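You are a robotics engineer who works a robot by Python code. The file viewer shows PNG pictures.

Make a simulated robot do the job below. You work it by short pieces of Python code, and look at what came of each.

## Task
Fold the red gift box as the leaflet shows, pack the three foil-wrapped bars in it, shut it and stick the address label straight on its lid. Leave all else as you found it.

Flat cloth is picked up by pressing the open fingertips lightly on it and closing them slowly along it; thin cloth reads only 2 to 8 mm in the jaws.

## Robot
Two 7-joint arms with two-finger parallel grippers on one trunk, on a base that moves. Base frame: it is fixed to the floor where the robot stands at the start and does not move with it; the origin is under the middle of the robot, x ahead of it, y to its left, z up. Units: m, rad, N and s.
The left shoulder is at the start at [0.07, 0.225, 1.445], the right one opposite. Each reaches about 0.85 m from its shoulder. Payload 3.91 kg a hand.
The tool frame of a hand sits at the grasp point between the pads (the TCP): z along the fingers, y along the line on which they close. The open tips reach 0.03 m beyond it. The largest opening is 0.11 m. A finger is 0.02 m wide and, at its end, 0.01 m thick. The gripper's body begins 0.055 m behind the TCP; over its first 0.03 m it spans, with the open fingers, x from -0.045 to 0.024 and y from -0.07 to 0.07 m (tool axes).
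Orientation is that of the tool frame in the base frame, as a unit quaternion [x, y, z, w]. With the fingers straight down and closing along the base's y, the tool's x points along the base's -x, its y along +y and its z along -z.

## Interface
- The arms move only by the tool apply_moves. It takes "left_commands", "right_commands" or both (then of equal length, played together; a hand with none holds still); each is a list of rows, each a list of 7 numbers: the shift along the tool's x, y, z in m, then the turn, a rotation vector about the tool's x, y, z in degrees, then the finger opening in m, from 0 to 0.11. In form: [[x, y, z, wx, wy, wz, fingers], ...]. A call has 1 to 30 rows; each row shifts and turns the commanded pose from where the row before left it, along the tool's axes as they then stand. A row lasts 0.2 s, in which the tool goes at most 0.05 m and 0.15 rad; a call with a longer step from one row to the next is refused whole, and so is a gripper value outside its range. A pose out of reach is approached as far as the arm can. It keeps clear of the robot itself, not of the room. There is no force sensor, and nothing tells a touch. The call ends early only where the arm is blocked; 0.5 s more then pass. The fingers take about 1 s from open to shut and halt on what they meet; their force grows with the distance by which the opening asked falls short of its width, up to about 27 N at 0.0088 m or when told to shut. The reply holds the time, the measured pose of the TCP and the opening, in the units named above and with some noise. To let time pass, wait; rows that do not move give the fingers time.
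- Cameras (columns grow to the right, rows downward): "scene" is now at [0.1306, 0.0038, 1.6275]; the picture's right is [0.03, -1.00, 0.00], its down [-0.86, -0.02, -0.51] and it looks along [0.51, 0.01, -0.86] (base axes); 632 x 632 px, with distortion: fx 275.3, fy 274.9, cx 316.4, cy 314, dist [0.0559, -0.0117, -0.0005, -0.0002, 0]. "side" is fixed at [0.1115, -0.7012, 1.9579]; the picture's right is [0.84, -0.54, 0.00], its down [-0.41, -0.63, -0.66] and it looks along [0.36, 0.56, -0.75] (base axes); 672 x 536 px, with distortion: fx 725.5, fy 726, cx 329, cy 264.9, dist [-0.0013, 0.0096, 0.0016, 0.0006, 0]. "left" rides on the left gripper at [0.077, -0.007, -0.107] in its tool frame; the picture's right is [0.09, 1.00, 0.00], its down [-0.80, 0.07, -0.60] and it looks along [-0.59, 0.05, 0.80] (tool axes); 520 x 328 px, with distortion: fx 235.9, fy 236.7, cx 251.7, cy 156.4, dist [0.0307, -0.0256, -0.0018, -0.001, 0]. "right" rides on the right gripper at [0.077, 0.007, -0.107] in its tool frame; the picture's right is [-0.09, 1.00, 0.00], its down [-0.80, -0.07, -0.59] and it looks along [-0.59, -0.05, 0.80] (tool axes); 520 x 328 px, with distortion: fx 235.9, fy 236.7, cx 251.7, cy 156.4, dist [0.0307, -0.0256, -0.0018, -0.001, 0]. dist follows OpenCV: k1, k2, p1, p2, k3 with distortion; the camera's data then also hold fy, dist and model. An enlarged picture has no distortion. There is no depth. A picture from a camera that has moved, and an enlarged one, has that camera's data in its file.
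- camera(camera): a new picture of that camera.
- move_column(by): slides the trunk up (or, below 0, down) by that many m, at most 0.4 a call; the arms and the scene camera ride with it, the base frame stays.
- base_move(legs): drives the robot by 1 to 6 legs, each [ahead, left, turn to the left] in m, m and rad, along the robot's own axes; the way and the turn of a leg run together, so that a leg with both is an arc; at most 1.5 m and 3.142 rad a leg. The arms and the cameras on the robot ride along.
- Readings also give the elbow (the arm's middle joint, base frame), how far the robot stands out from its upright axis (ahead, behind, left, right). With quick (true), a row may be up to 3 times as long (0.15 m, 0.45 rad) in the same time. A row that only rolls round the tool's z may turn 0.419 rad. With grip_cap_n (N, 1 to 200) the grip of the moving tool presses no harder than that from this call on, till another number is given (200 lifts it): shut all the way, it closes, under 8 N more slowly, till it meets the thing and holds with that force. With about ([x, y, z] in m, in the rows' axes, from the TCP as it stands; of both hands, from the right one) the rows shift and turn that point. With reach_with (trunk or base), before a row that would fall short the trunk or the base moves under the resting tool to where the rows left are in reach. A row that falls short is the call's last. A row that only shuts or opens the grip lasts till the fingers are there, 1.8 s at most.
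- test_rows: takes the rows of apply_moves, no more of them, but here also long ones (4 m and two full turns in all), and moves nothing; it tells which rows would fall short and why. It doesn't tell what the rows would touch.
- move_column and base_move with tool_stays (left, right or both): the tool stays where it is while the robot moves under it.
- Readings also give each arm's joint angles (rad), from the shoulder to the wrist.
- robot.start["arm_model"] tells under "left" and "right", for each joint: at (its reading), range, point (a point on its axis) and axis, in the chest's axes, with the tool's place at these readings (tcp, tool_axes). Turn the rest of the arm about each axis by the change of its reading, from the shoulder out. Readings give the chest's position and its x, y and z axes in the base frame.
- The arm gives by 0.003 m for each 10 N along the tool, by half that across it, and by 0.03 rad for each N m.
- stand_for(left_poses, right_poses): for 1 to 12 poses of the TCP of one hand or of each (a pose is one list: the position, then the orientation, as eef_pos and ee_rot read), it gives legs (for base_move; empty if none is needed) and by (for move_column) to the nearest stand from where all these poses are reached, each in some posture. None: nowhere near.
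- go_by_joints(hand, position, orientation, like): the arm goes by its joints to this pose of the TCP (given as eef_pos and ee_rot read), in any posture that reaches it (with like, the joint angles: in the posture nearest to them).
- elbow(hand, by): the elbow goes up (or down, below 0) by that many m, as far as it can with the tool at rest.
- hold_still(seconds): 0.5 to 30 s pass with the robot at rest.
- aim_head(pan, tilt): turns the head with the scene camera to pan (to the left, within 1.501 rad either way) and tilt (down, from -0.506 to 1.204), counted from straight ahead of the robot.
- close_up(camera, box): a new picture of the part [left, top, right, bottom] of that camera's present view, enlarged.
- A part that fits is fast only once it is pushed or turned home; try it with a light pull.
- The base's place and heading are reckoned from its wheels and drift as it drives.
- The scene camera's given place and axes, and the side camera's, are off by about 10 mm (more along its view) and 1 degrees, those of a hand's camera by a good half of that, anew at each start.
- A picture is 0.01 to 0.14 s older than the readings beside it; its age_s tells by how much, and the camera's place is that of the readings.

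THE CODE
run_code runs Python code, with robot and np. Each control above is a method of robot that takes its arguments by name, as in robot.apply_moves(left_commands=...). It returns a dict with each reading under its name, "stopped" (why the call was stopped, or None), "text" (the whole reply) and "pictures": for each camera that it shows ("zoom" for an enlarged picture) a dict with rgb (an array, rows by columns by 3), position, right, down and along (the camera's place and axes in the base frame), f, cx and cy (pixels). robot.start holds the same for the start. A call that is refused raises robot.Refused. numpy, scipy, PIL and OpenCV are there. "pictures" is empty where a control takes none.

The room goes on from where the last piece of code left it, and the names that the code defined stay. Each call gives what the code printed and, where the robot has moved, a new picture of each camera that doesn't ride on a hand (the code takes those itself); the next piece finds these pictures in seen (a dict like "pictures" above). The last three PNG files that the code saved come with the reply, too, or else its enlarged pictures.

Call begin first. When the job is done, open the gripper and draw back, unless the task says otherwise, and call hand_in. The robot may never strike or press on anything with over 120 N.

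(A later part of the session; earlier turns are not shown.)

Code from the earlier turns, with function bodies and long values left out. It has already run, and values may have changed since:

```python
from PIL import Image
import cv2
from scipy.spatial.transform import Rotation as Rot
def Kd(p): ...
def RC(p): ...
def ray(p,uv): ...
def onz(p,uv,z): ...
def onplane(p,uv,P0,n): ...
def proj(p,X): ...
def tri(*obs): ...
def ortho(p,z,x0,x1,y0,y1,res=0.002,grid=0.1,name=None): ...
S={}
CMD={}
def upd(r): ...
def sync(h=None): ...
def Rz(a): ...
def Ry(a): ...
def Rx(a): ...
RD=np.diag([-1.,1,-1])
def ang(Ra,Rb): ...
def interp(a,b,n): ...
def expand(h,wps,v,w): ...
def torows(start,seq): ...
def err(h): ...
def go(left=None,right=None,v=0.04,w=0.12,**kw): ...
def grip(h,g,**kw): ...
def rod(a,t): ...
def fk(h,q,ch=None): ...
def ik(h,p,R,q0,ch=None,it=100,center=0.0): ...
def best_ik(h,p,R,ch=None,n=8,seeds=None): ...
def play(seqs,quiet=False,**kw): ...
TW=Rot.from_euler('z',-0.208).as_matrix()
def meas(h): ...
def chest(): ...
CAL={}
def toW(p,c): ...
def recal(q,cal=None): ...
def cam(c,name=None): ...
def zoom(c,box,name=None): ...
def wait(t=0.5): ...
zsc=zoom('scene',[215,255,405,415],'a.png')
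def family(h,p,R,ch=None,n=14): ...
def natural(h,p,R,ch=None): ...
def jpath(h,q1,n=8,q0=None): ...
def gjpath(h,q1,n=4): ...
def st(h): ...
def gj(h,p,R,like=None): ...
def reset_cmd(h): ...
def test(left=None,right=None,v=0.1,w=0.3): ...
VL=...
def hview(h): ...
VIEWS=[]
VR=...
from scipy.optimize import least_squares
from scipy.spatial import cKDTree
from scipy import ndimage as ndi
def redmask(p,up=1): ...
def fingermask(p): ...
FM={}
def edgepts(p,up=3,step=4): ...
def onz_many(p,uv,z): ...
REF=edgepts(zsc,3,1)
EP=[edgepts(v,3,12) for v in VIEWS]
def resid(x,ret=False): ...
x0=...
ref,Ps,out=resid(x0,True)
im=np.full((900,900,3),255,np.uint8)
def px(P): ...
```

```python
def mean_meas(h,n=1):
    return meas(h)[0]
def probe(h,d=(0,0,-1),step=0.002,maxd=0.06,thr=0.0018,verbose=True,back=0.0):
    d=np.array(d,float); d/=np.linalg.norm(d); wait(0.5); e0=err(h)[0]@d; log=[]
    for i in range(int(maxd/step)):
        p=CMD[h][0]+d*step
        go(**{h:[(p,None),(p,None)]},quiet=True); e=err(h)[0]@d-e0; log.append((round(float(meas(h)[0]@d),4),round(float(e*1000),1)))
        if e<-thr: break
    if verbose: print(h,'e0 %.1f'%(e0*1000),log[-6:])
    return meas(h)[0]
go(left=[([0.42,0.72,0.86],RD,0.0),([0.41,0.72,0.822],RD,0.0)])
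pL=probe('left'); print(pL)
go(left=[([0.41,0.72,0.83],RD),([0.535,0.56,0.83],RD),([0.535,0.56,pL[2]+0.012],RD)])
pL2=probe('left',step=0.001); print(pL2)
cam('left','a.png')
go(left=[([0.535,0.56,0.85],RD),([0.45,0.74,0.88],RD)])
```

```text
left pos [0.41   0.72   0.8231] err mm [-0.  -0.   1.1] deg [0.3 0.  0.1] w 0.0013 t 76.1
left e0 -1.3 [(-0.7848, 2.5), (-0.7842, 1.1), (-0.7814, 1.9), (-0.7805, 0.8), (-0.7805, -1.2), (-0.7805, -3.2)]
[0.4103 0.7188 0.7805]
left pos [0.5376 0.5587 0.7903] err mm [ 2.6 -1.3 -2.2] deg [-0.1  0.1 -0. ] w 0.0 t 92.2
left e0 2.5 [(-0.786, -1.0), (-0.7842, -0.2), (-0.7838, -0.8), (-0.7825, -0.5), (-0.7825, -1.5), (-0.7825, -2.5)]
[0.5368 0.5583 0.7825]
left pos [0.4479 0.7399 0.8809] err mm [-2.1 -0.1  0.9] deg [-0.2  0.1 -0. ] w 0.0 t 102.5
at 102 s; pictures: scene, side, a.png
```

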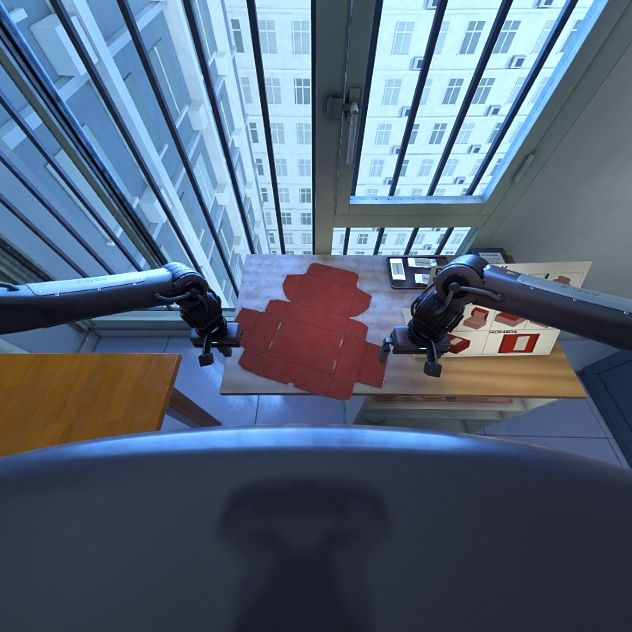

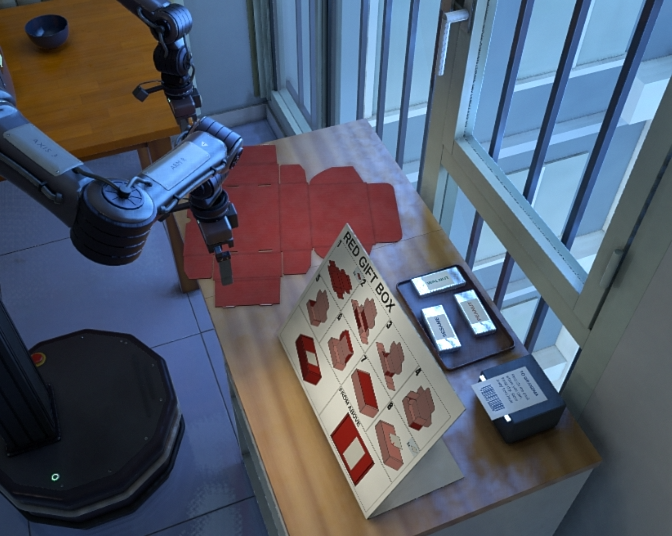

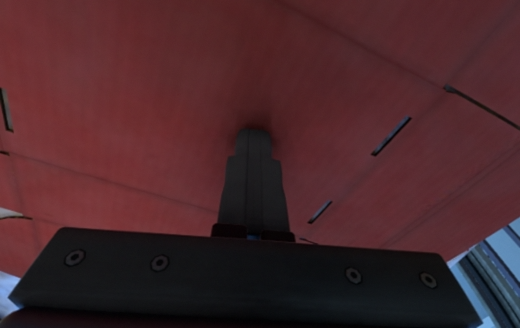

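```python
CAL.update(left=x0[0:6].copy(),right=x0[6:12].copy(),scene=x0[12:18].copy()); ZT=0.7505; ZB=0.7525
zsc=recal(zsc); VIEWS=[recal(v) for v in VIEWS]
sl=[onz(zsc,uv,ZB) for uv in [(190.5,376),(219,312),(393.5,438),(414.5,370)]]
print(np.array(sl))
c=np.mean(sl,0); dy=(sl[0]+sl[1]-sl[2]-sl[3]); th=np.degrees(np.arctan2(-dy[0],dy[1])); print(c,th,np.linalg.norm(dy)/2)
BX={'c':np.r_[c[:2],ZB],'th':th}
def B(x,y,z=0): return BX['c']+Rz(BX['th'])@np.array([x,y,z],float)
def RB(R=np.eye(3)): return Rz(BX['th'])@R
def toB(P): return (np.array(P)-BX['c'])@Rz(BX['th'])
def orthoB(p,x0,x1,y0,y1,res=0.0005,z=0,grid=0.05,name=None,gain=1.6):
    xs=x1-res*np.arange(int((x1-x0)/res)); ys=y1-res*np.arange(int((y1-y0)/res))
    X,Y=np.meshgrid(xs,ys,indexing='ij')
    P=np.stack([X.ravel(),Y.ravel(),np.full(X.size,z)],1)@Rz(BX['th']).T+BX['c']
    uv=proj(p,P).astype(np.float32); dep=(P-np.array(p['position']))@np.array(p['along']); 
    Pc=(P-np.array(p['position']))@RC(p); uv[(dep<0.01)|(np.hypot(Pc[:,0],Pc[:,1])>1.6*np.abs(Pc[:,2]))]=-10
    im=cv2.remap(np.ascontiguousarray(p['rgb']),uv[:,0].reshape(X.shape),uv[:,1].reshape(X.shape),cv2.INTER_CUBIC)
    im=np.clip(im*gain,0,255).astype(np.uint8)
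    if grid:
        for x in np.arange(np.ceil(x0/grid)*grid,x1,grid):
            for y in np.arange(np.ceil(y0/grid)*grid,y1,grid):
                cv2.drawMarker(im,(int(round((y1-y)/res)),int(round((x1-x)/res))),(0,255,0),cv2.MARKER_CROSS,7)
            cv2.putText(im,'%d'%round(x*1000),(2,int((x1-x)/res)+4),0,0.4,(255,255,0),1)
        for y in np.arange(np.ceil(y0/grid)*grid,y1,grid): cv2.putText(im,'%d'%round(y*1000),(int((y1-y)/res)-12,12),0,0.4,(255,255,0),1)
    if name: Image.fromarray(im).save(name)
    return im
orthoB(zsc,-0.16,0.36,-0.28,0.28,name='a.png')
# table edges
print([onz(zsc,uv,ZT) for uv in [(33,528),(112,81),(600,531),(550,86)]])
```

```text
[[0.5243 0.6429 0.7525]
 [0.5997 0.6183 0.7525]
 [0.4571 0.4353 0.7525]
 [0.5315 0.4106 0.7525]]
[0.5281 0.5267 0.7525] -18.058899815142723 0.2184192161555813
[array([0.3688, 0.7786, 0.7505]), array([0.9357, 0.7765, 0.7505]), array([0.3654, 0.2426, 0.7505]), array([0.9312, 0.2164, 0.7505])]
at 102 s; pictures: a.png
```

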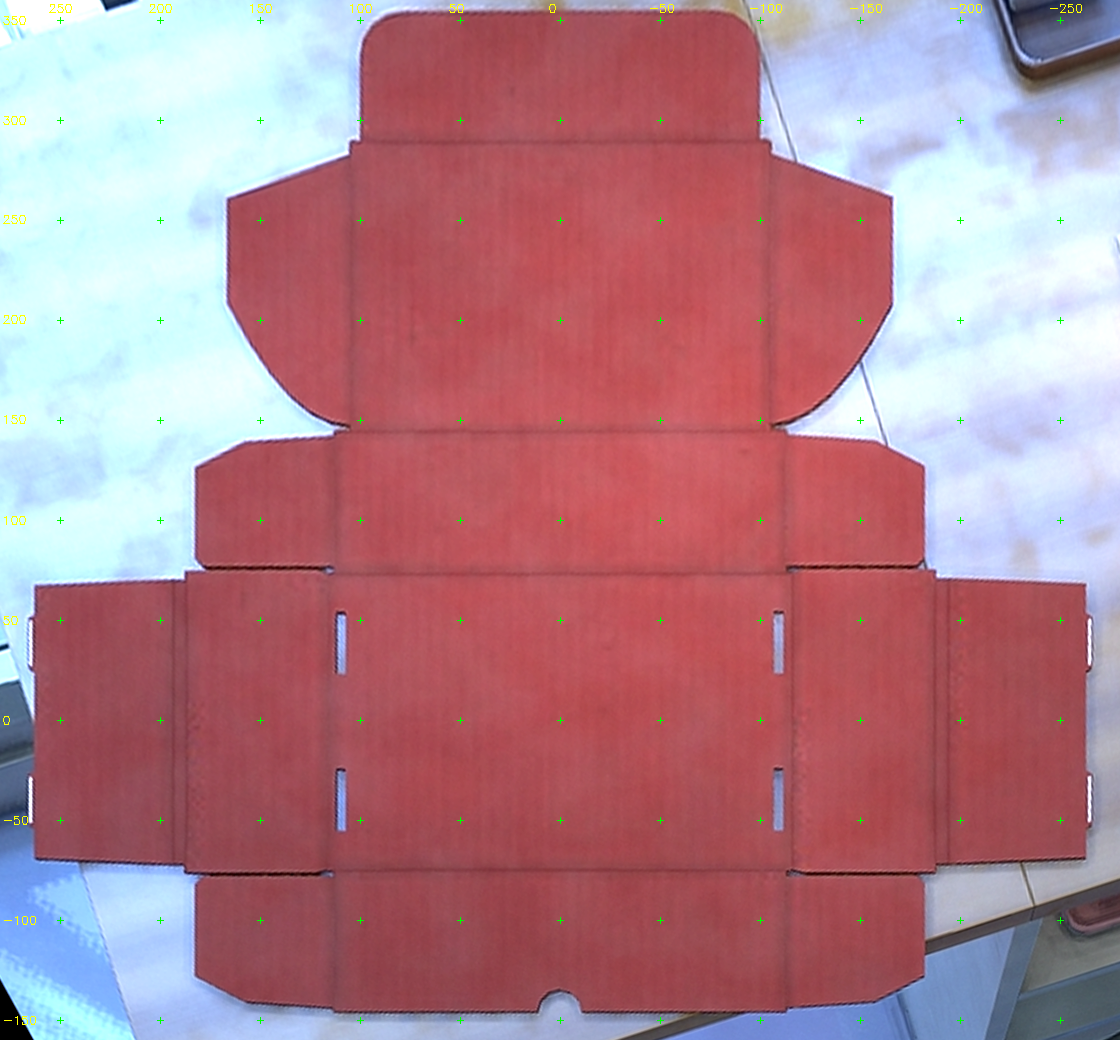

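```python
BX['c']=B(-0.001,0)
Rh=RB(RD)
go(left=[(B(0,0,0.08),Rh,0.10),(B(0,0,0.038),Rh,0.10)])
p=probe('left',step=0.002,thr=0.003); print(p)
zc=CMD['left'][0][2]; print('cmd z',zc)
go(left=[([0.46,0.56,zc],RD)],v=0.008,w=0.025)
z=zoom('scene',[190,240,400,430],'a.png')
```

```text
left pos [0.5303 0.5259 0.7894] err mm [ 3.1 -1.1 -1.1] deg [-0.3  0.2  0.1] w 0.0996 t 106.4
left e0 1.2 [(-0.7876, -0.3), (-0.7876, -2.3), (-0.7863, -3.0)]
[0.5266 0.529  0.7863]
cmd z 0.7845
left pos [0.4557 0.5613 0.7868] err mm [-4.3  1.3  2.3] deg [ 0.  -0.1 -0.1] w 0.0996 t 112.7
at 113 s; pictures: scene, side, a.png
```

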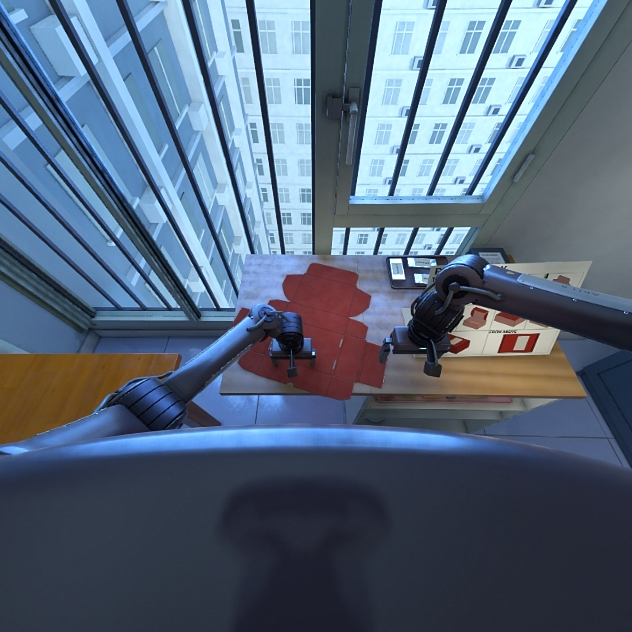

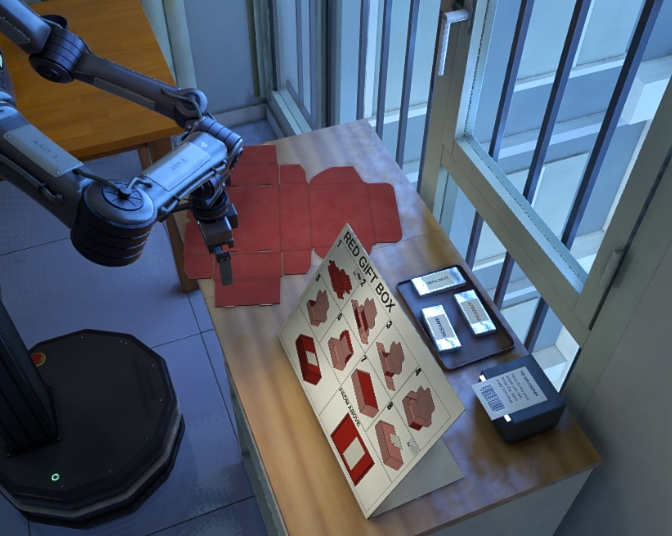

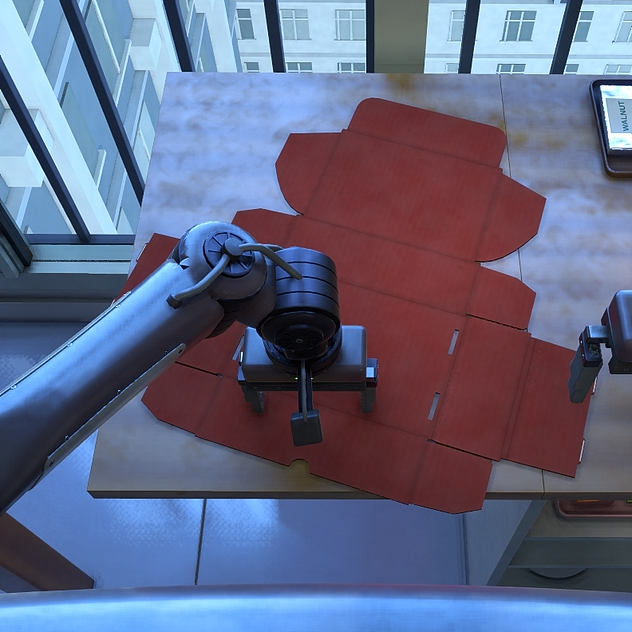

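```python
for i in range(4):
    wait(0.5); print(np.round(err('left')[0]*1000,1),np.round(err('left')[1],2),S['chest position'],S['left_joint angles'])
go(left=[([0.46,0.56,0.81],RD)])
for i in range(3):
    wait(0.5); print(np.round(err('left')[0]*1000,1),np.round(err('left')[1],2),S['chest position'],S['left_joint angles'])
go(left=[(B(0,0,0.05),Rh)])
for i in range(3):
    wait(0.5); print(np.round(err('left')[0]*1000,1),np.round(err('left')[1],2),S['chest position'],S['left_joint angles'])
for i in range(8):
    go(left=[(CMD['left'][0]+[0,0,-0.001],None)],quiet=True); print(np.round(err('left')[0]*1000,1),np.round(err('left')[1],2),S['chest position'],S['left_joint angles'],S['time_s'])
```

```text
[-4.7  1.6  2.3] [ 0.01 -0.11 -0.26] [0.1072, 0.4936, 1.3863] [0.463, 0.122, -0.763, 0.946, -0.873, -1.044, 1.478]
[-4.6  1.7  2.2] [ 0.01 -0.11 -0.26] [0.1073, 0.4935, 1.3863] [0.464, 0.122, -0.763, 0.946, -0.873, -1.044, 1.478]
[-4.5  1.6  2.3] [ 0.01 -0.11 -0.26] [0.1073, 0.4935, 1.3863] [0.464, 0.122, -0.763, 0.946, -0.873, -1.044, 1.478]
[-4.5  1.5  2.3] [ 0.01 -0.11 -0.26] [0.1073, 0.4935, 1.3863] [0.464, 0.122, -0.763, 0.946, -0.873, -1.044, 1.478]
left pos [0.4573 0.5599 0.812 ] err mm [-2.7 -0.1  2. ] deg [ 0.  -0.1 -0.3] w 0.0996 t 116.0
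[-2.7 -0.2  2.1] [ 0.01 -0.11 -0.26] [0.1071, 0.4923, 1.3859] [0.459, 0.133, -0.717, 1.028, -0.997, -1.101, 1.573]
[-2.8 -0.1  2. ] [ 0.01 -0.11 -0.26] [0.1071, 0.4923, 1.3859] [0.459, 0.133, -0.717, 1.028, -0.997, -1.101, 1.573]
[-2.8 -0.1  2. ] [ 0.01 -0.11 -0.26] [0.1071, 0.4923, 1.3859] [0.459, 0.133, -0.717, 1.028, -0.997, -1.101, 1.573]
left pos [0.5257 0.5278 0.8032] err mm [-1.5  0.8  0.7] deg [-0.2  0.   0.1] w 0.0996 t 118.7
[-0.5 -1.5  1.8] [-0.24 -0.1   0.18] [0.1079, 0.4922, 1.3842] [0.763, -0.094, -0.827, 0.443, -0.819, -0.885, 1.089]
[-0.6 -1.2  1.6] [-0.23  0.01  0.18] [0.1079, 0.4923, 1.3842] [0.763, -0.094, -0.827, 0.443, -0.819, -0.885, 1.089]
[-0.6 -1.3  1.7] [-0.23  0.01  0.18] [0.1079, 0.4924, 1.3842] [0.763, -0.094, -0.827, 0.443, -0.819, -0.885, 1.089]
[-2.7  1.1  2.2] [-0.23  0.01  0.18] [0.1079, 0.4923, 1.3842] [0.761, -0.093, -0.827, 0.445, -0.819, -0.885, 1.089] 121.4
[-2.8  1.1  3.1] [-0.23  0.01  0.18] [0.1079, 0.4924, 1.3842] [0.761, -0.094, -0.827, 0.445, -0.819, -0.885, 1.089] 121.7
[-0.7  1.2  1.7] [-0.23  0.01  0.18] [0.1079, 0.4924, 1.3842] [0.761, -0.096, -0.829, 0.44, -0.813, -0.881, 1.086] 122.3
[-1.7  0.1  2.1] [-0.23  0.01  0.18] [0.1079, 0.4924, 1.3842] [0.763, -0.099, -0.829, 0.433, -0.808, -0.88, 1.08] 122.8
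[-1.5 -0.3  1.3] [-0.34  0.02  0.18] [0.1079, 0.4924, 1.3842] [0.763, -0.103, -0.829, 0.424, -0.801, -0.874, 1.073] 123.4
[-1.6 -0.7  1.8] [-0.23  0.01  0.18] [0.108, 0.4923, 1.3842] [0.768, -0.11, -0.827, 0.407, -0.792, -0.871, 1.061] 124.0
[-2.3  1.1  0.3] [-0.23  0.01  0.18] [0.1079, 0.4925, 1.3842] [0.764, -0.108, -0.829, 0.41, -0.791, -0.869, 1.063] 124.6
[-2.6 -0.1  1.1] [-0.23  0.01  0.18] [0.108, 0.4922, 1.3842] [0.768, -0.113, -0.827, 0.394, -0.782, -0.864, 1.052] 125.2
at 125 s; pictures: scene, side
```

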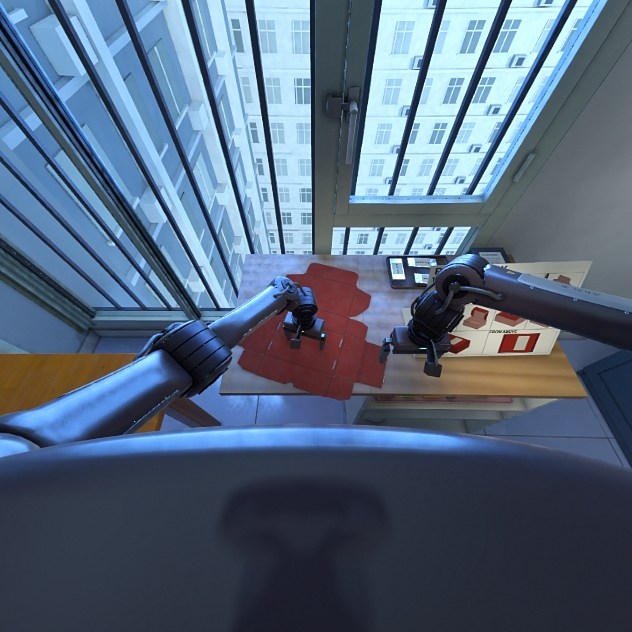

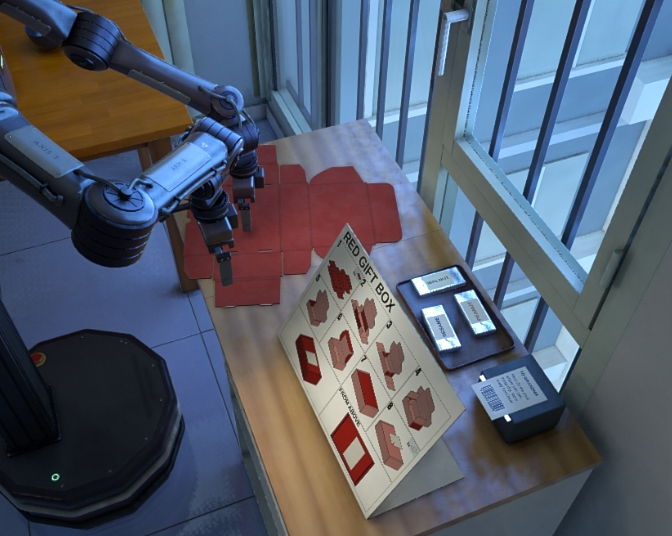

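```python
go(left=[(B(0,0,0.07),Rh)])
r=upd(robot.move_column(by=-0.09,tool_stays='both')); print(r['stopped'],S['chest position']); print(err('left'),err('right')); st('left'); st('right')
reset_cmd('left'); reset_cmd('right')
go(left=[(B(0,0,0.04),Rh)]); go(left=[(B(0,0,0.026),Rh)],v=0.004)
zc=CMD['left'][0][2]
go(left=[([0.46,0.56,zc],RD)],v=0.008,w=0.025)
z=zoom('scene',[180,220,420,430],'a.png')
```

```text
left pos [0.5241 0.5294 0.8253] err mm [-3.1  2.4  2.8] deg [-0.2 -0.1  0.2] w 0.0996 t 125.8
None [0.1074, 0.4929, 1.2977]
(array([-0.0028,  0.0018,  0.0023]), array([-0.3434,  0.0184,  0.18  ])) (array([-0.0005, -0.0009, -0.0012]), array([0.    , 0.    , 0.0974]))
left [ 0.74 -0.   -0.64  0.85 -1.37 -1.15  1.54] elbow [0.2841 0.7178 1.0905] chest z 1.2977
right [ 1.28  1.02 -1.51  2.   -1.46 -0.22  2.53] elbow [0.2357 0.0369 1.2461] chest z 1.2977
left [0.5235 0.5287 0.8241] err [-0.9 -0.2 -0.7] [ 0.11 -0.12  0.  ]
right [0.3989 0.27   0.9486] err [-0.6  0.9  0.3] [0. 0. 0.]
left pos [0.5285 0.5267 0.7937] err mm [ 1.3 -0.4  1.2] deg [-0.2  0.   0.2] w 0.0996 t 130.9
left pos [0.5281 0.5276 0.7826] err mm [0.9 0.6 4.1] deg [-0.  -0.3  0.2] w 0.0996 t 132.0
left pos [0.4631 0.5597 0.7832] err mm [ 3.1 -0.3  4.7] deg [ 0.  -0.5 -0.1] w 0.0996 t 134.9
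at 135 s; pictures: scene, side, a.png
```

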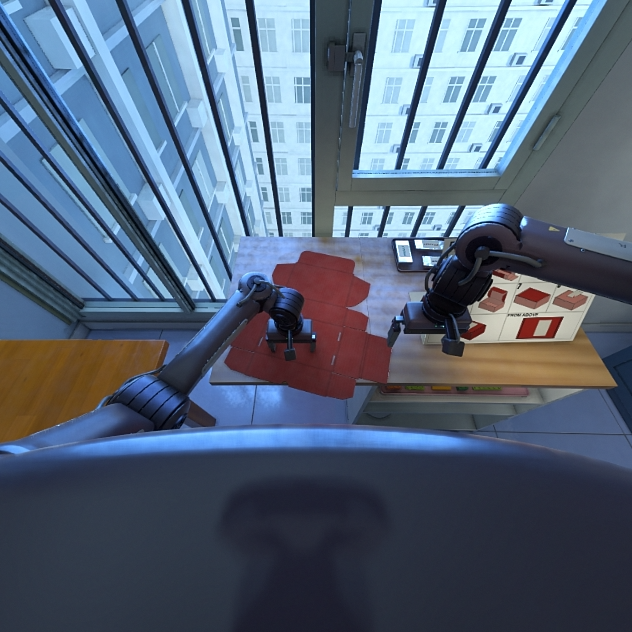

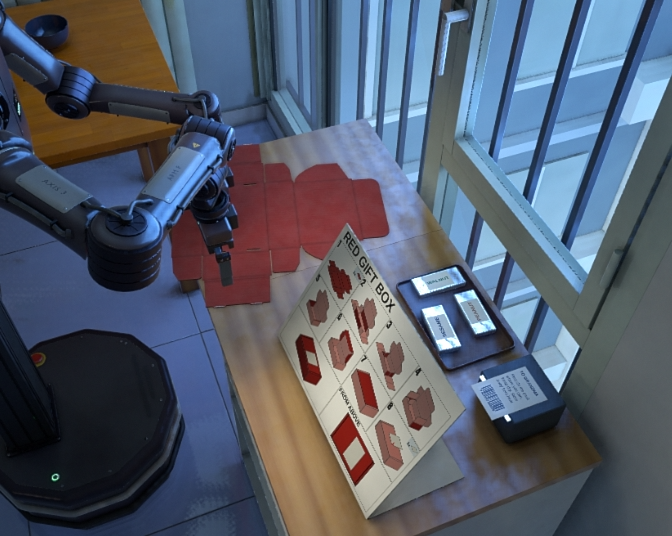

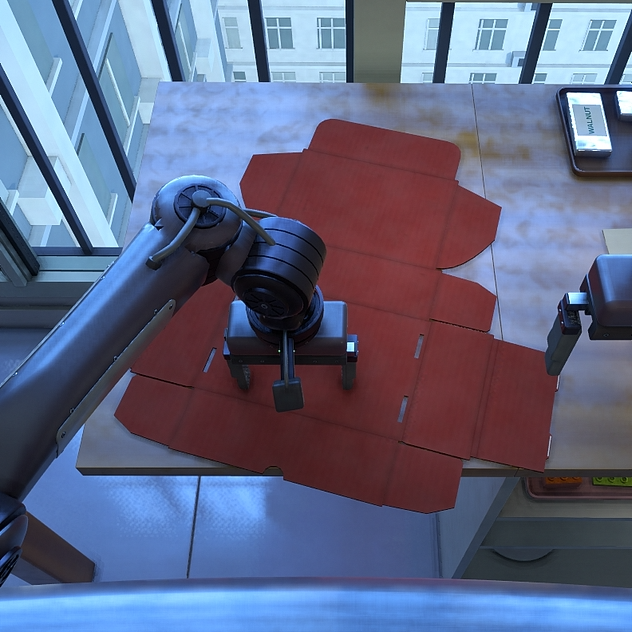

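```python
def mm(l): return np.array([[x/1000,y/1000,0] for x,y in l],float)
def mir(l): return [(x,-y) for x,y in l]
def fx(l): return [(-x,y) for x,y in l]
ear=[(-77.5,113),(-77.5,180),(-80,182),(-127,182),(-140,157),(-143,113)]
outer=[(-75.5,116),(-75.5,187),(75.5,187),(75.5,116)]; strip=[(-71.5,187),(-71.5,193.5),(71.5,193.5),(71.5,187)]
inner=[(-71,193.5),(-68.5,262.5),(68.5,262.5),(71,193.5)]
dust=[(148,105),(151,117),(158.5,130),(181,149),(210,166),(261.5,166),(283.5,105)]
tuck=[(290,99.5),(337,99.5),(348,96),(353.5,90),(355.5,81),(355.5,-81),(353.5,-90),(348,-96),(337,-99.5),(290,-99.5)]
front=[(-74,113),(-145,113),(-145,10),(-138,7),(-135,0),(-138,-7),(-145,-10),(-145,-113),(-74,-113)]
PAN={'base':(None,None,None,[(-74,-116),(-74,116),(74,116),(74,-116)]),
'F':('base',(-74,0),(0,1,0),front),'K':('base',(74,0),(0,-1,0),[(74,113),(145.5,113),(145.5,-113),(74,-113)]),
'lid':('K',(145.5,0),(0,-1,0),[(145.5,105),(290,105),(290,-105),(145.5,-105)]),'tuck':('lid',(290,0),(0,-1,0),tuck)}
for s,sg,f in (('L',1,lambda l:l),('R',-1,mir)):
    PAN['eF'+s]=('F',(0,113*sg),(sg,0,0),f(ear)); PAN['eK'+s]=('K',(0,113*sg),(sg,0,0),f(fx(ear)))
    PAN['o'+s]=('base',(0,116*sg),(sg,0,0),f(outer)); PAN['s'+s]=('o'+s,(0,187*sg),(sg,0,0),f(strip)); PAN['i'+s]=('s'+s,(0,193.5*sg),(sg,0,0),f(inner))
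    PAN['d'+s]=('lid',(0,105*sg),(sg,0,0),f(dust))
ANG={k:0.0 for k in PAN}
def ptf(k,A=None):
    A=A or ANG; par,h,ax,_=PAN[k]
    if par is None: return np.eye(3),np.zeros(3)
    R,t=ptf(par,A); hp=np.array([h[0]/1000,h[1]/1000,-0.001]); Ri=rod(np.array(ax,float),np.radians(A[k]))
    return R@Ri,t+R@(hp-Ri@hp)
def PB(k,x,y,z=0,A=None):
    R,t=ptf(k,A); return R@np.array([x/1000,y/1000,z/1000])+t
def PW(k,x,y,z=0,A=None): return B(*PB(k,x,y,z,A))
def polyW(k,A=None,bx=None):
    bx=bx or BX; R,t=ptf(k,A); return (mm(PAN[k][3])@R.T+t)@Rz(bx['th']).T+bx['c']
def overlay(p,name=None,A=None,gain=1.4,keys=None,up=1,pts=None):
    im=np.clip(p['rgb']*gain,0,255).astype(np.uint8)
    if up>1: im=cv2.resize(im,None,fx=up,fy=up,interpolation=cv2.INTER_CUBIC)
    im=np.ascontiguousarray(im)
    for k in (keys if keys is not None else PAN):
        P=polyW(k,A); P=np.vstack([P,P[:1]])
        for a,b in zip(P[:-1],P[1:]):
            n=max(2,int(np.linalg.norm(a-b)/0.006)); Q=np.linspace(a,b,n); Pc=(Q-p['position'])@RC(p); ok=(Pc[:,2]>0.02)&(np.hypot(Pc[:,0],Pc[:,1])<1.5*Pc[:,2])
            for u in proj(p,Q)[ok]: cv2.circle(im,(int(round((u[0]+.5)*up-.5)),int(round((u[1]+.5)*up-.5))),0,(0,255,0),-1)
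    if pts is not None:
        for u in proj(p,pts): cv2.drawMarker(im,(int((u[0]+.5)*up),int((u[1]+.5)*up)),(255,255,0),cv2.MARKER_CROSS,9)
    if name: Image.fromarray(im).save(name)
    return im
def sil_pts(p,step=3):
    r,im=redmask(p,2); m=(r>0.25).astype(np.uint8); m=cv2.morphologyEx(m,cv2.MORPH_OPEN,np.ones((5,5),np.uint8))
    cs,_=cv2.findContours(m,cv2.RETR_LIST,cv2.CHAIN_APPROX_NONE)
    c=np.vstack([c[:,0,:] for c in cs if len(c)>60])
    g=cv2.dilate(im[...,1],np.ones((9,9),np.uint8)); ok=g[c[:,1],c[:,0]]>62
    H,Wd=m.shape; ok&=(c[:,0]>6)&(c[:,0]<Wd-7)&(c[:,1]>6)&(c[:,1]<H-7)
    return ((c[ok]+0.5)/2-0.5)[::step*2]
def segdist(U,a,b):
    d=b-a; t=np.clip(((U[:,None]-a)*d).sum(2)/(d*d).sum(1),0,1); return np.linalg.norm(U[:,None]-(a+t[...,None]*d),axis=2).min(1)
def fit_sil(ps,free=(),pose=True,scales=(10,3,1),keys=None):
    Us=[cv2.undistortPoints(sil_pts(p).reshape(-1,1,2),*Kd(p))[:,0] for p in ps]
    def f(x):
        bx={'c':BX['c']+np.r_[x[:2]/1000,0],'th':BX['th']+x[2]} if pose else BX; A=dict(ANG)
        for k,v in zip(free,x[3:]): A[k]=ANG[k]+v
        Ps=[polyW(k,A,bx) for k in (keys or PAN)]; out=[]
        for p,U in zip(ps,Us):
            a=[];b=[]
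            for P in Ps:
                Pc=(P-p['position'])@RC(p); n=Pc[:,:2]/np.maximum(Pc[:,2:],0.01); a.append(n); b.append(np.roll(n,1,0))
            out.append(segdist(U,np.vstack(a),np.vstack(b))*600)
        return np.r_[np.concatenate(out),x*0.01]
    x=np.zeros(3+len(free))
    for fs in scales: 
        s=least_squares(f,x+1e-3,loss='cauchy',f_scale=fs,max_nfev=40); x=s.x
    if pose: BX['c']=BX['c']+np.r_[x[:2]/1000,0]; BX['th']+=x[2]
    for k,v in zip(free,x[3:]): ANG[k]+=v
    print('box',BX['c'],'%.2f'%BX['th'],{k:round(ANG[k],1) for k in free},'med %.2f'%np.median(np.abs(s.fun)))
BX['c']=BX['c']+[-0.035,0.015,0]; BX['th']=-14
fit_sil([z]); overlay(z,'a.png',up=2)
```

```text
box [0.4995 0.5407 0.7525] -15.55 {} med 0.67
at 135 s; pictures: a.png
```

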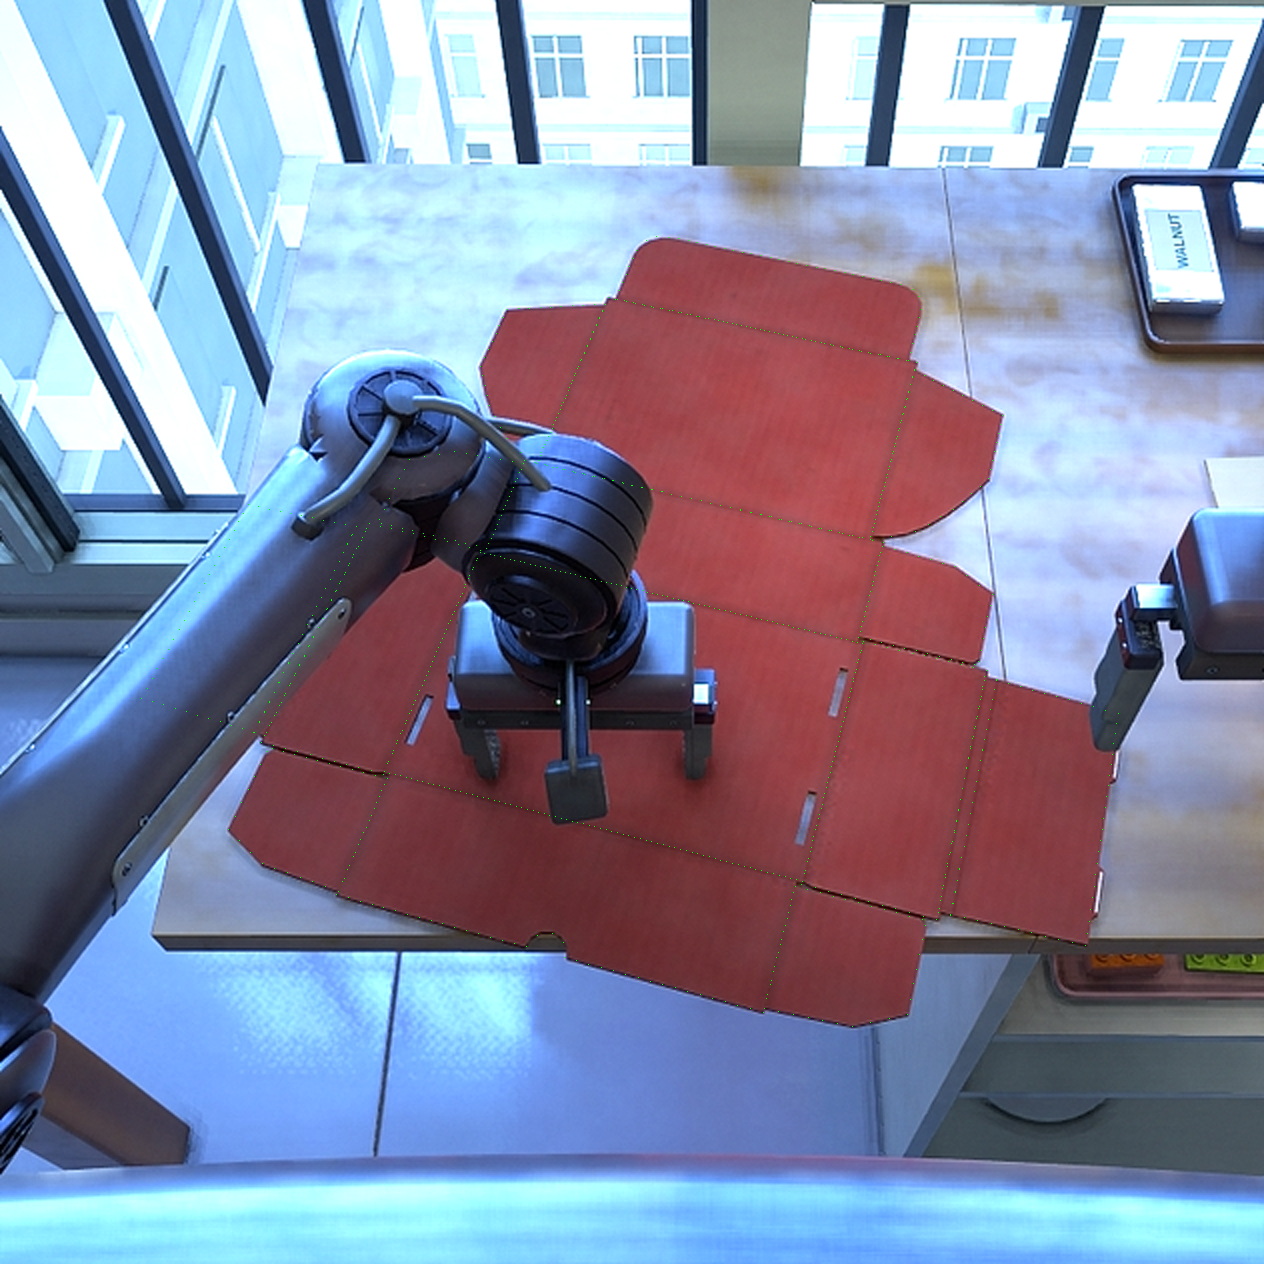

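```python
def tcp_for(P,R,off): return np.array(P)-R@np.array(off,float)
RHL=lambda: RB(Rz(-90)@RD)
go(left=[(CMD['left'][0]+[0,0,0.03],None)])
test(left=[(B(0,0.07,0.06),RHL(),0.0),(B(0,0.07,0.026),RHL())])
def frontarc(phis,y=-0.08,r=0.058):
    w=[]
    for ph in phis:
        tilt=np.interp(ph,[20,90],[45,20]); R=RB(Ry(-tilt)@RD); a=np.radians(ph)
        w.append((tcp_for(B(-0.074-r*np.cos(a),y,-0.001+r*np.sin(a)),R,[-0.009,0,0.03]),R,0.0))
    return w
a=frontarc(np.arange(-15,125,10))
pre=[(a[0][0]+RB()@[-0.04,0,0.10],a[0][1],0.0),(a[0][0]+RB()@[-0.04,0,0.0],a[0][1],0.0)]
print(pre[0][0],a[0][0]); r=test(right=pre+a)
```

```text
left pos [0.4565 0.5592 0.8089] err mm [-3.5 -0.8  0.4] deg [ 0. -0. -0.] w 0.0999 t 136.3
every row is in reach
[0.2876 0.5166 0.8513] [0.3262 0.5059 0.7513]
right hand would fall short: row 2, 3, 4 (row 2: joint 5, 7 at its end (1 is at the shoulder); short by 0.086 m and 0.244 rad; another posture of the arm reaches the last pose; with reach_with the robot looks for a place from which the rows are in reach)
at 136 s; pictures: scene, side
```

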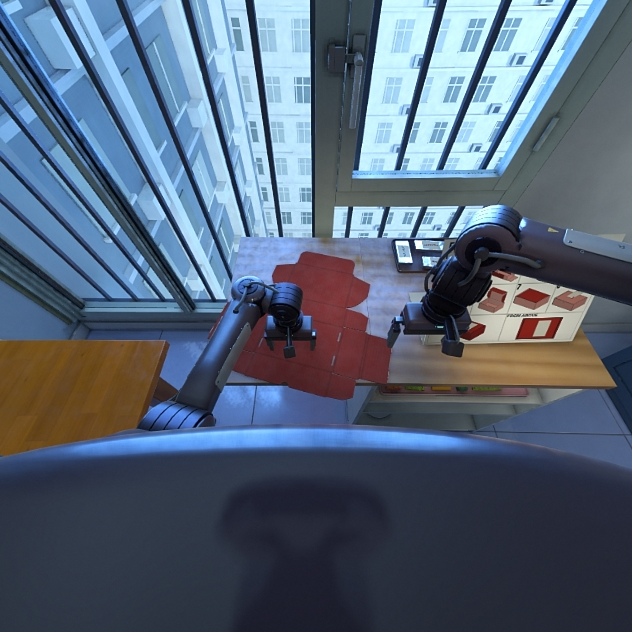

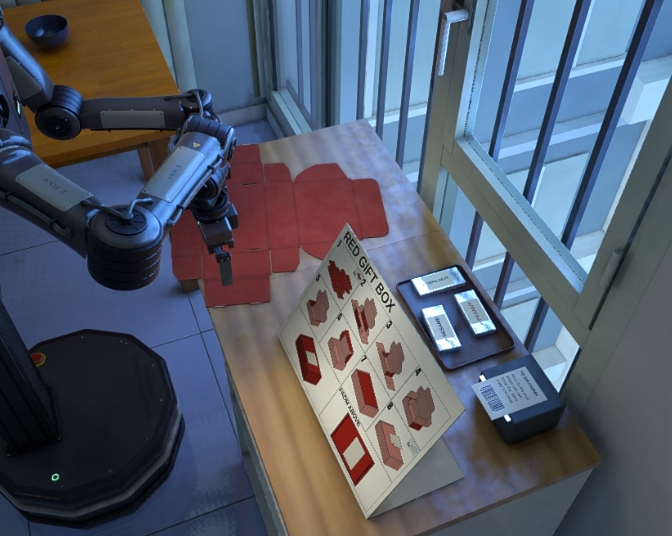

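```python
def frontarc(phis,y=-0.08,r=0.058,yaw=0,t0=45,t1=20):
    w=[]
    for ph in phis:
        tilt=np.interp(ph,[20,90],[t0,t1]); R=RB(Rz(yaw)@Ry(-tilt)@RD); a=np.radians(ph)
        w.append((tcp_for(B(-0.074-r*np.cos(a),y,-0.001+r*np.sin(a)),R,[-0.009,0,0.03]),R,0.0))
    return w
for yaw in [15,30,45]:
    a=frontarc(np.arange(-15,125,10),y=-0.09,yaw=yaw,t0=50,t1=25)
    pre=[([0.36,0.30,0.85],Ry(-30)@RD,0),(a[0][0]+RB()@[-0.03,-0.02,0.07],a[0][1],0.0),(a[0][0]+RB()@[-0.03,-0.02,0.0],a[0][1],0.0)]
    print(yaw,end=' '); r=test(right=pre+a)
```

```text
15 every row is in reach
30 every row is in reach
45 every row is in reach
at 136 s; pictures: scene, side
```

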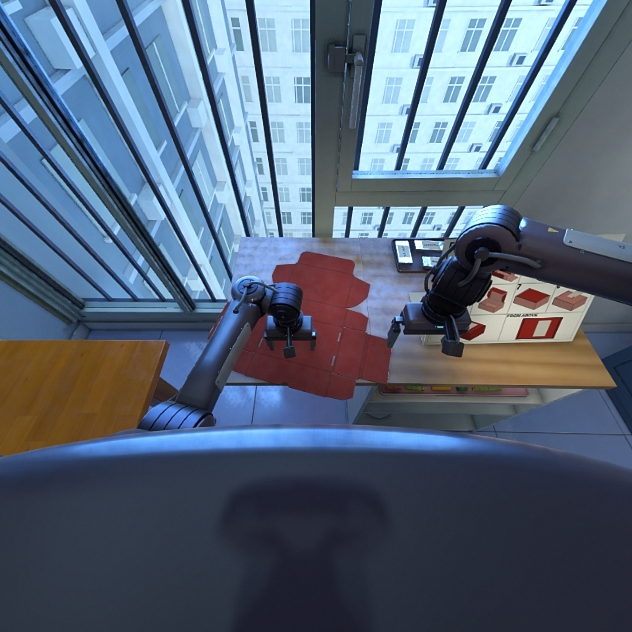

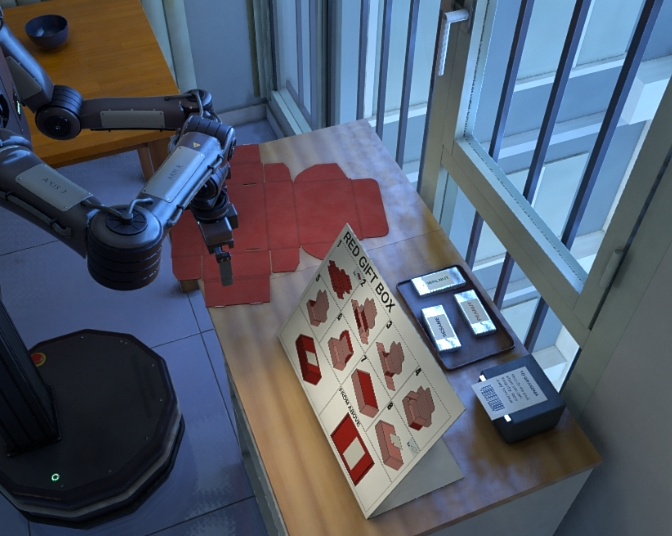

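```python
def hold(h,x,y,R,g=0.0,depth=0.004,h0=0.06):
    go(**{h:[(B(x,y,h0+0.03),R,g),(B(x,y,0.04),R,g)]},quiet=True)
    e=err(h)[0]; e[2]=0
    go(**{h:[(B(x,y,0.03-depth)-e,R,g)]},v=0.005)
hold('left',0,0.07,RHL(),h0=0.03)
a=frontarc(np.arange(-15,50,10),y=-0.085,yaw=15,t0=50,t1=25)
pre=[([0.36,0.30,0.85],Ry(-30)@RD,0),(a[0][0]+RB()@[-0.03,-0.02,0.07],a[0][1],0.0),(a[0][0]+RB()@[-0.03,-0.02,0.0],a[0][1],0.0)]
go(right=pre); go(right=a[:1],v=0.015)
pr=cam('right'); 
go(right=a[1:],v=0.008)
pl=cam('left')
Image.fromarray(np.vstack([pr['rgb'],pl['rgb']])).resize((780,984)).save('b.png')
z=zoom('scene',[180,220,420,430],'a.png')
```

```text
left pos [0.5179 0.6075 0.7833] err mm [-0.3 -0.8  4.8] deg [-0.  -0.2 -0.1] w 0.0 t 141.1
right pos [0.2888 0.4845 0.7493] err mm [0.4 1.8 0.4] deg [-0.1  0.1 -0. ] w 0.0 t 144.6
right pos [0.3211 0.496  0.7505] err mm [-1.5  2.1  1.6] deg [-0.2 -0.  -0.1] w 0.0 t 145.7
right pos [0.3409 0.4899 0.8072] err mm [ 1.5 -0.  -2. ] deg [-0.3  0.2 -0.2] w 0.0 t 148.4
at 148 s; pictures: scene, side, b.png, a.png
```

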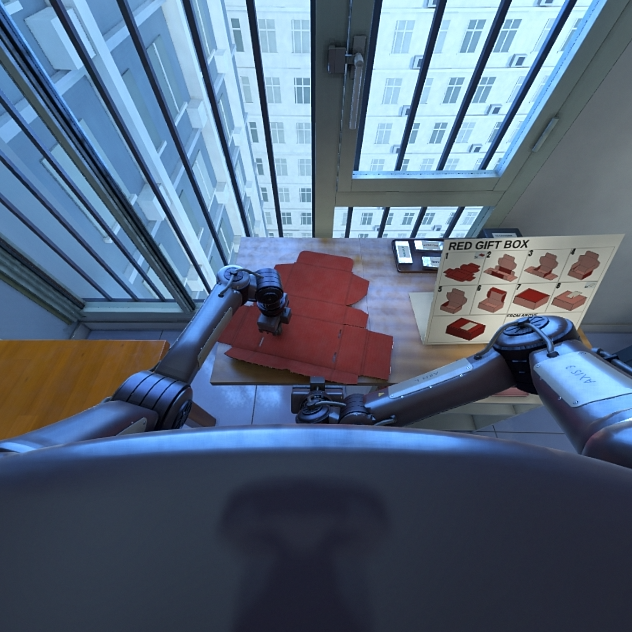

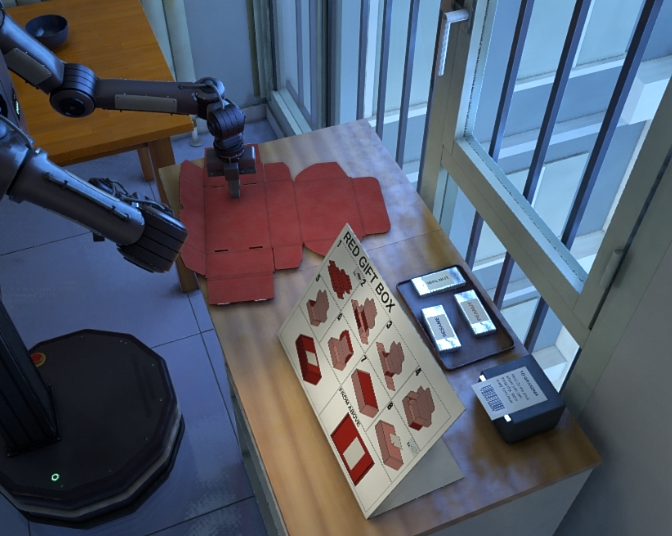

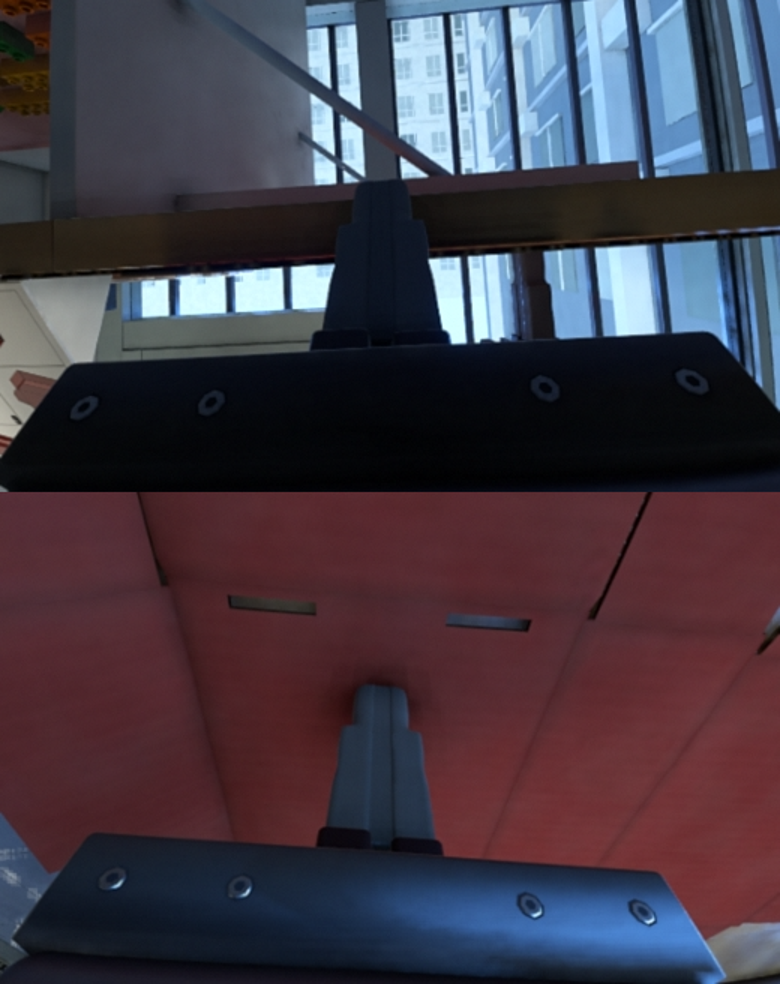

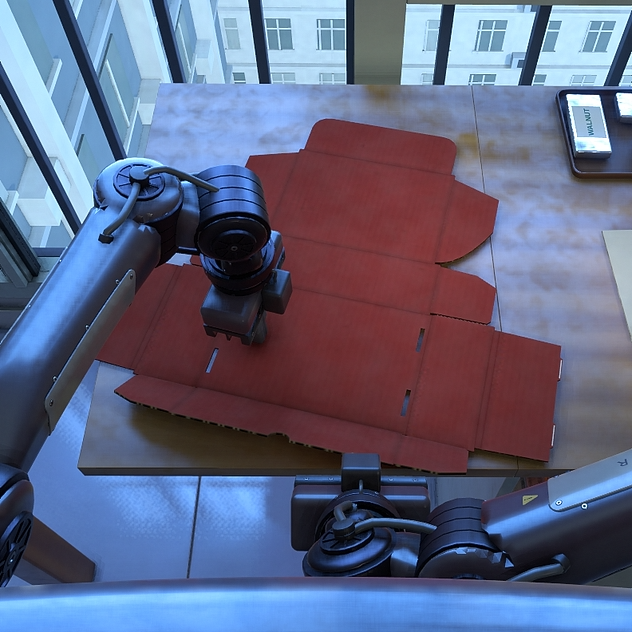

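```python
ANG['F']=48; fit_sil([z],free=['F']); 
go(right=[(CMD['right'][0]+[-0.04,-0.01,-0.01],None)],v=0.015); wait(1)
z=zoom('scene',[180,220,420,430]); ANG['F']-=15; fit_sil([z],free=['F']); overlay(z,'a.png')
go(left=[(CMD['left'][0]+[0,0,0.015],None)]); hold('left',0.025,0.05,RHL(),g=0.06,h0=0.015)
z=zoom('scene',[180,220,420,430]); fit_sil([z],free=['F']); overlay(z,'b.png')
pr=cam('right'); overlay(pr,'c.png',up=2)
```

```text
box [0.5031 0.537  0.7525] -13.59 {'F': np.float64(45.4)} med 0.66
right pos [0.2997 0.481  0.8005] err mm [0.4 1.1 1.3] deg [-0.2 -0.  -0.1] w 0.0 t 149.3
box [0.5012 0.5393 0.7525] -13.73 {'F': np.float64(19.1)} med 0.47
left pos [0.5184 0.6083 0.7928] err mm [ 0.1 -0.1 -0.7] deg [-0.1  0.1 -0. ] w 0.0 t 150.9
left pos [0.5368 0.5811 0.7826] err mm [-0.4 -0.7  4.1] deg [ 0.1 -0.1  0.1] w 0.0604 t 152.7
box [0.501  0.5393 0.7525] -13.73 {'F': np.float64(18.6)} med 0.48
at 153 s; pictures: scene, side, a.png, b.png, c.png
```

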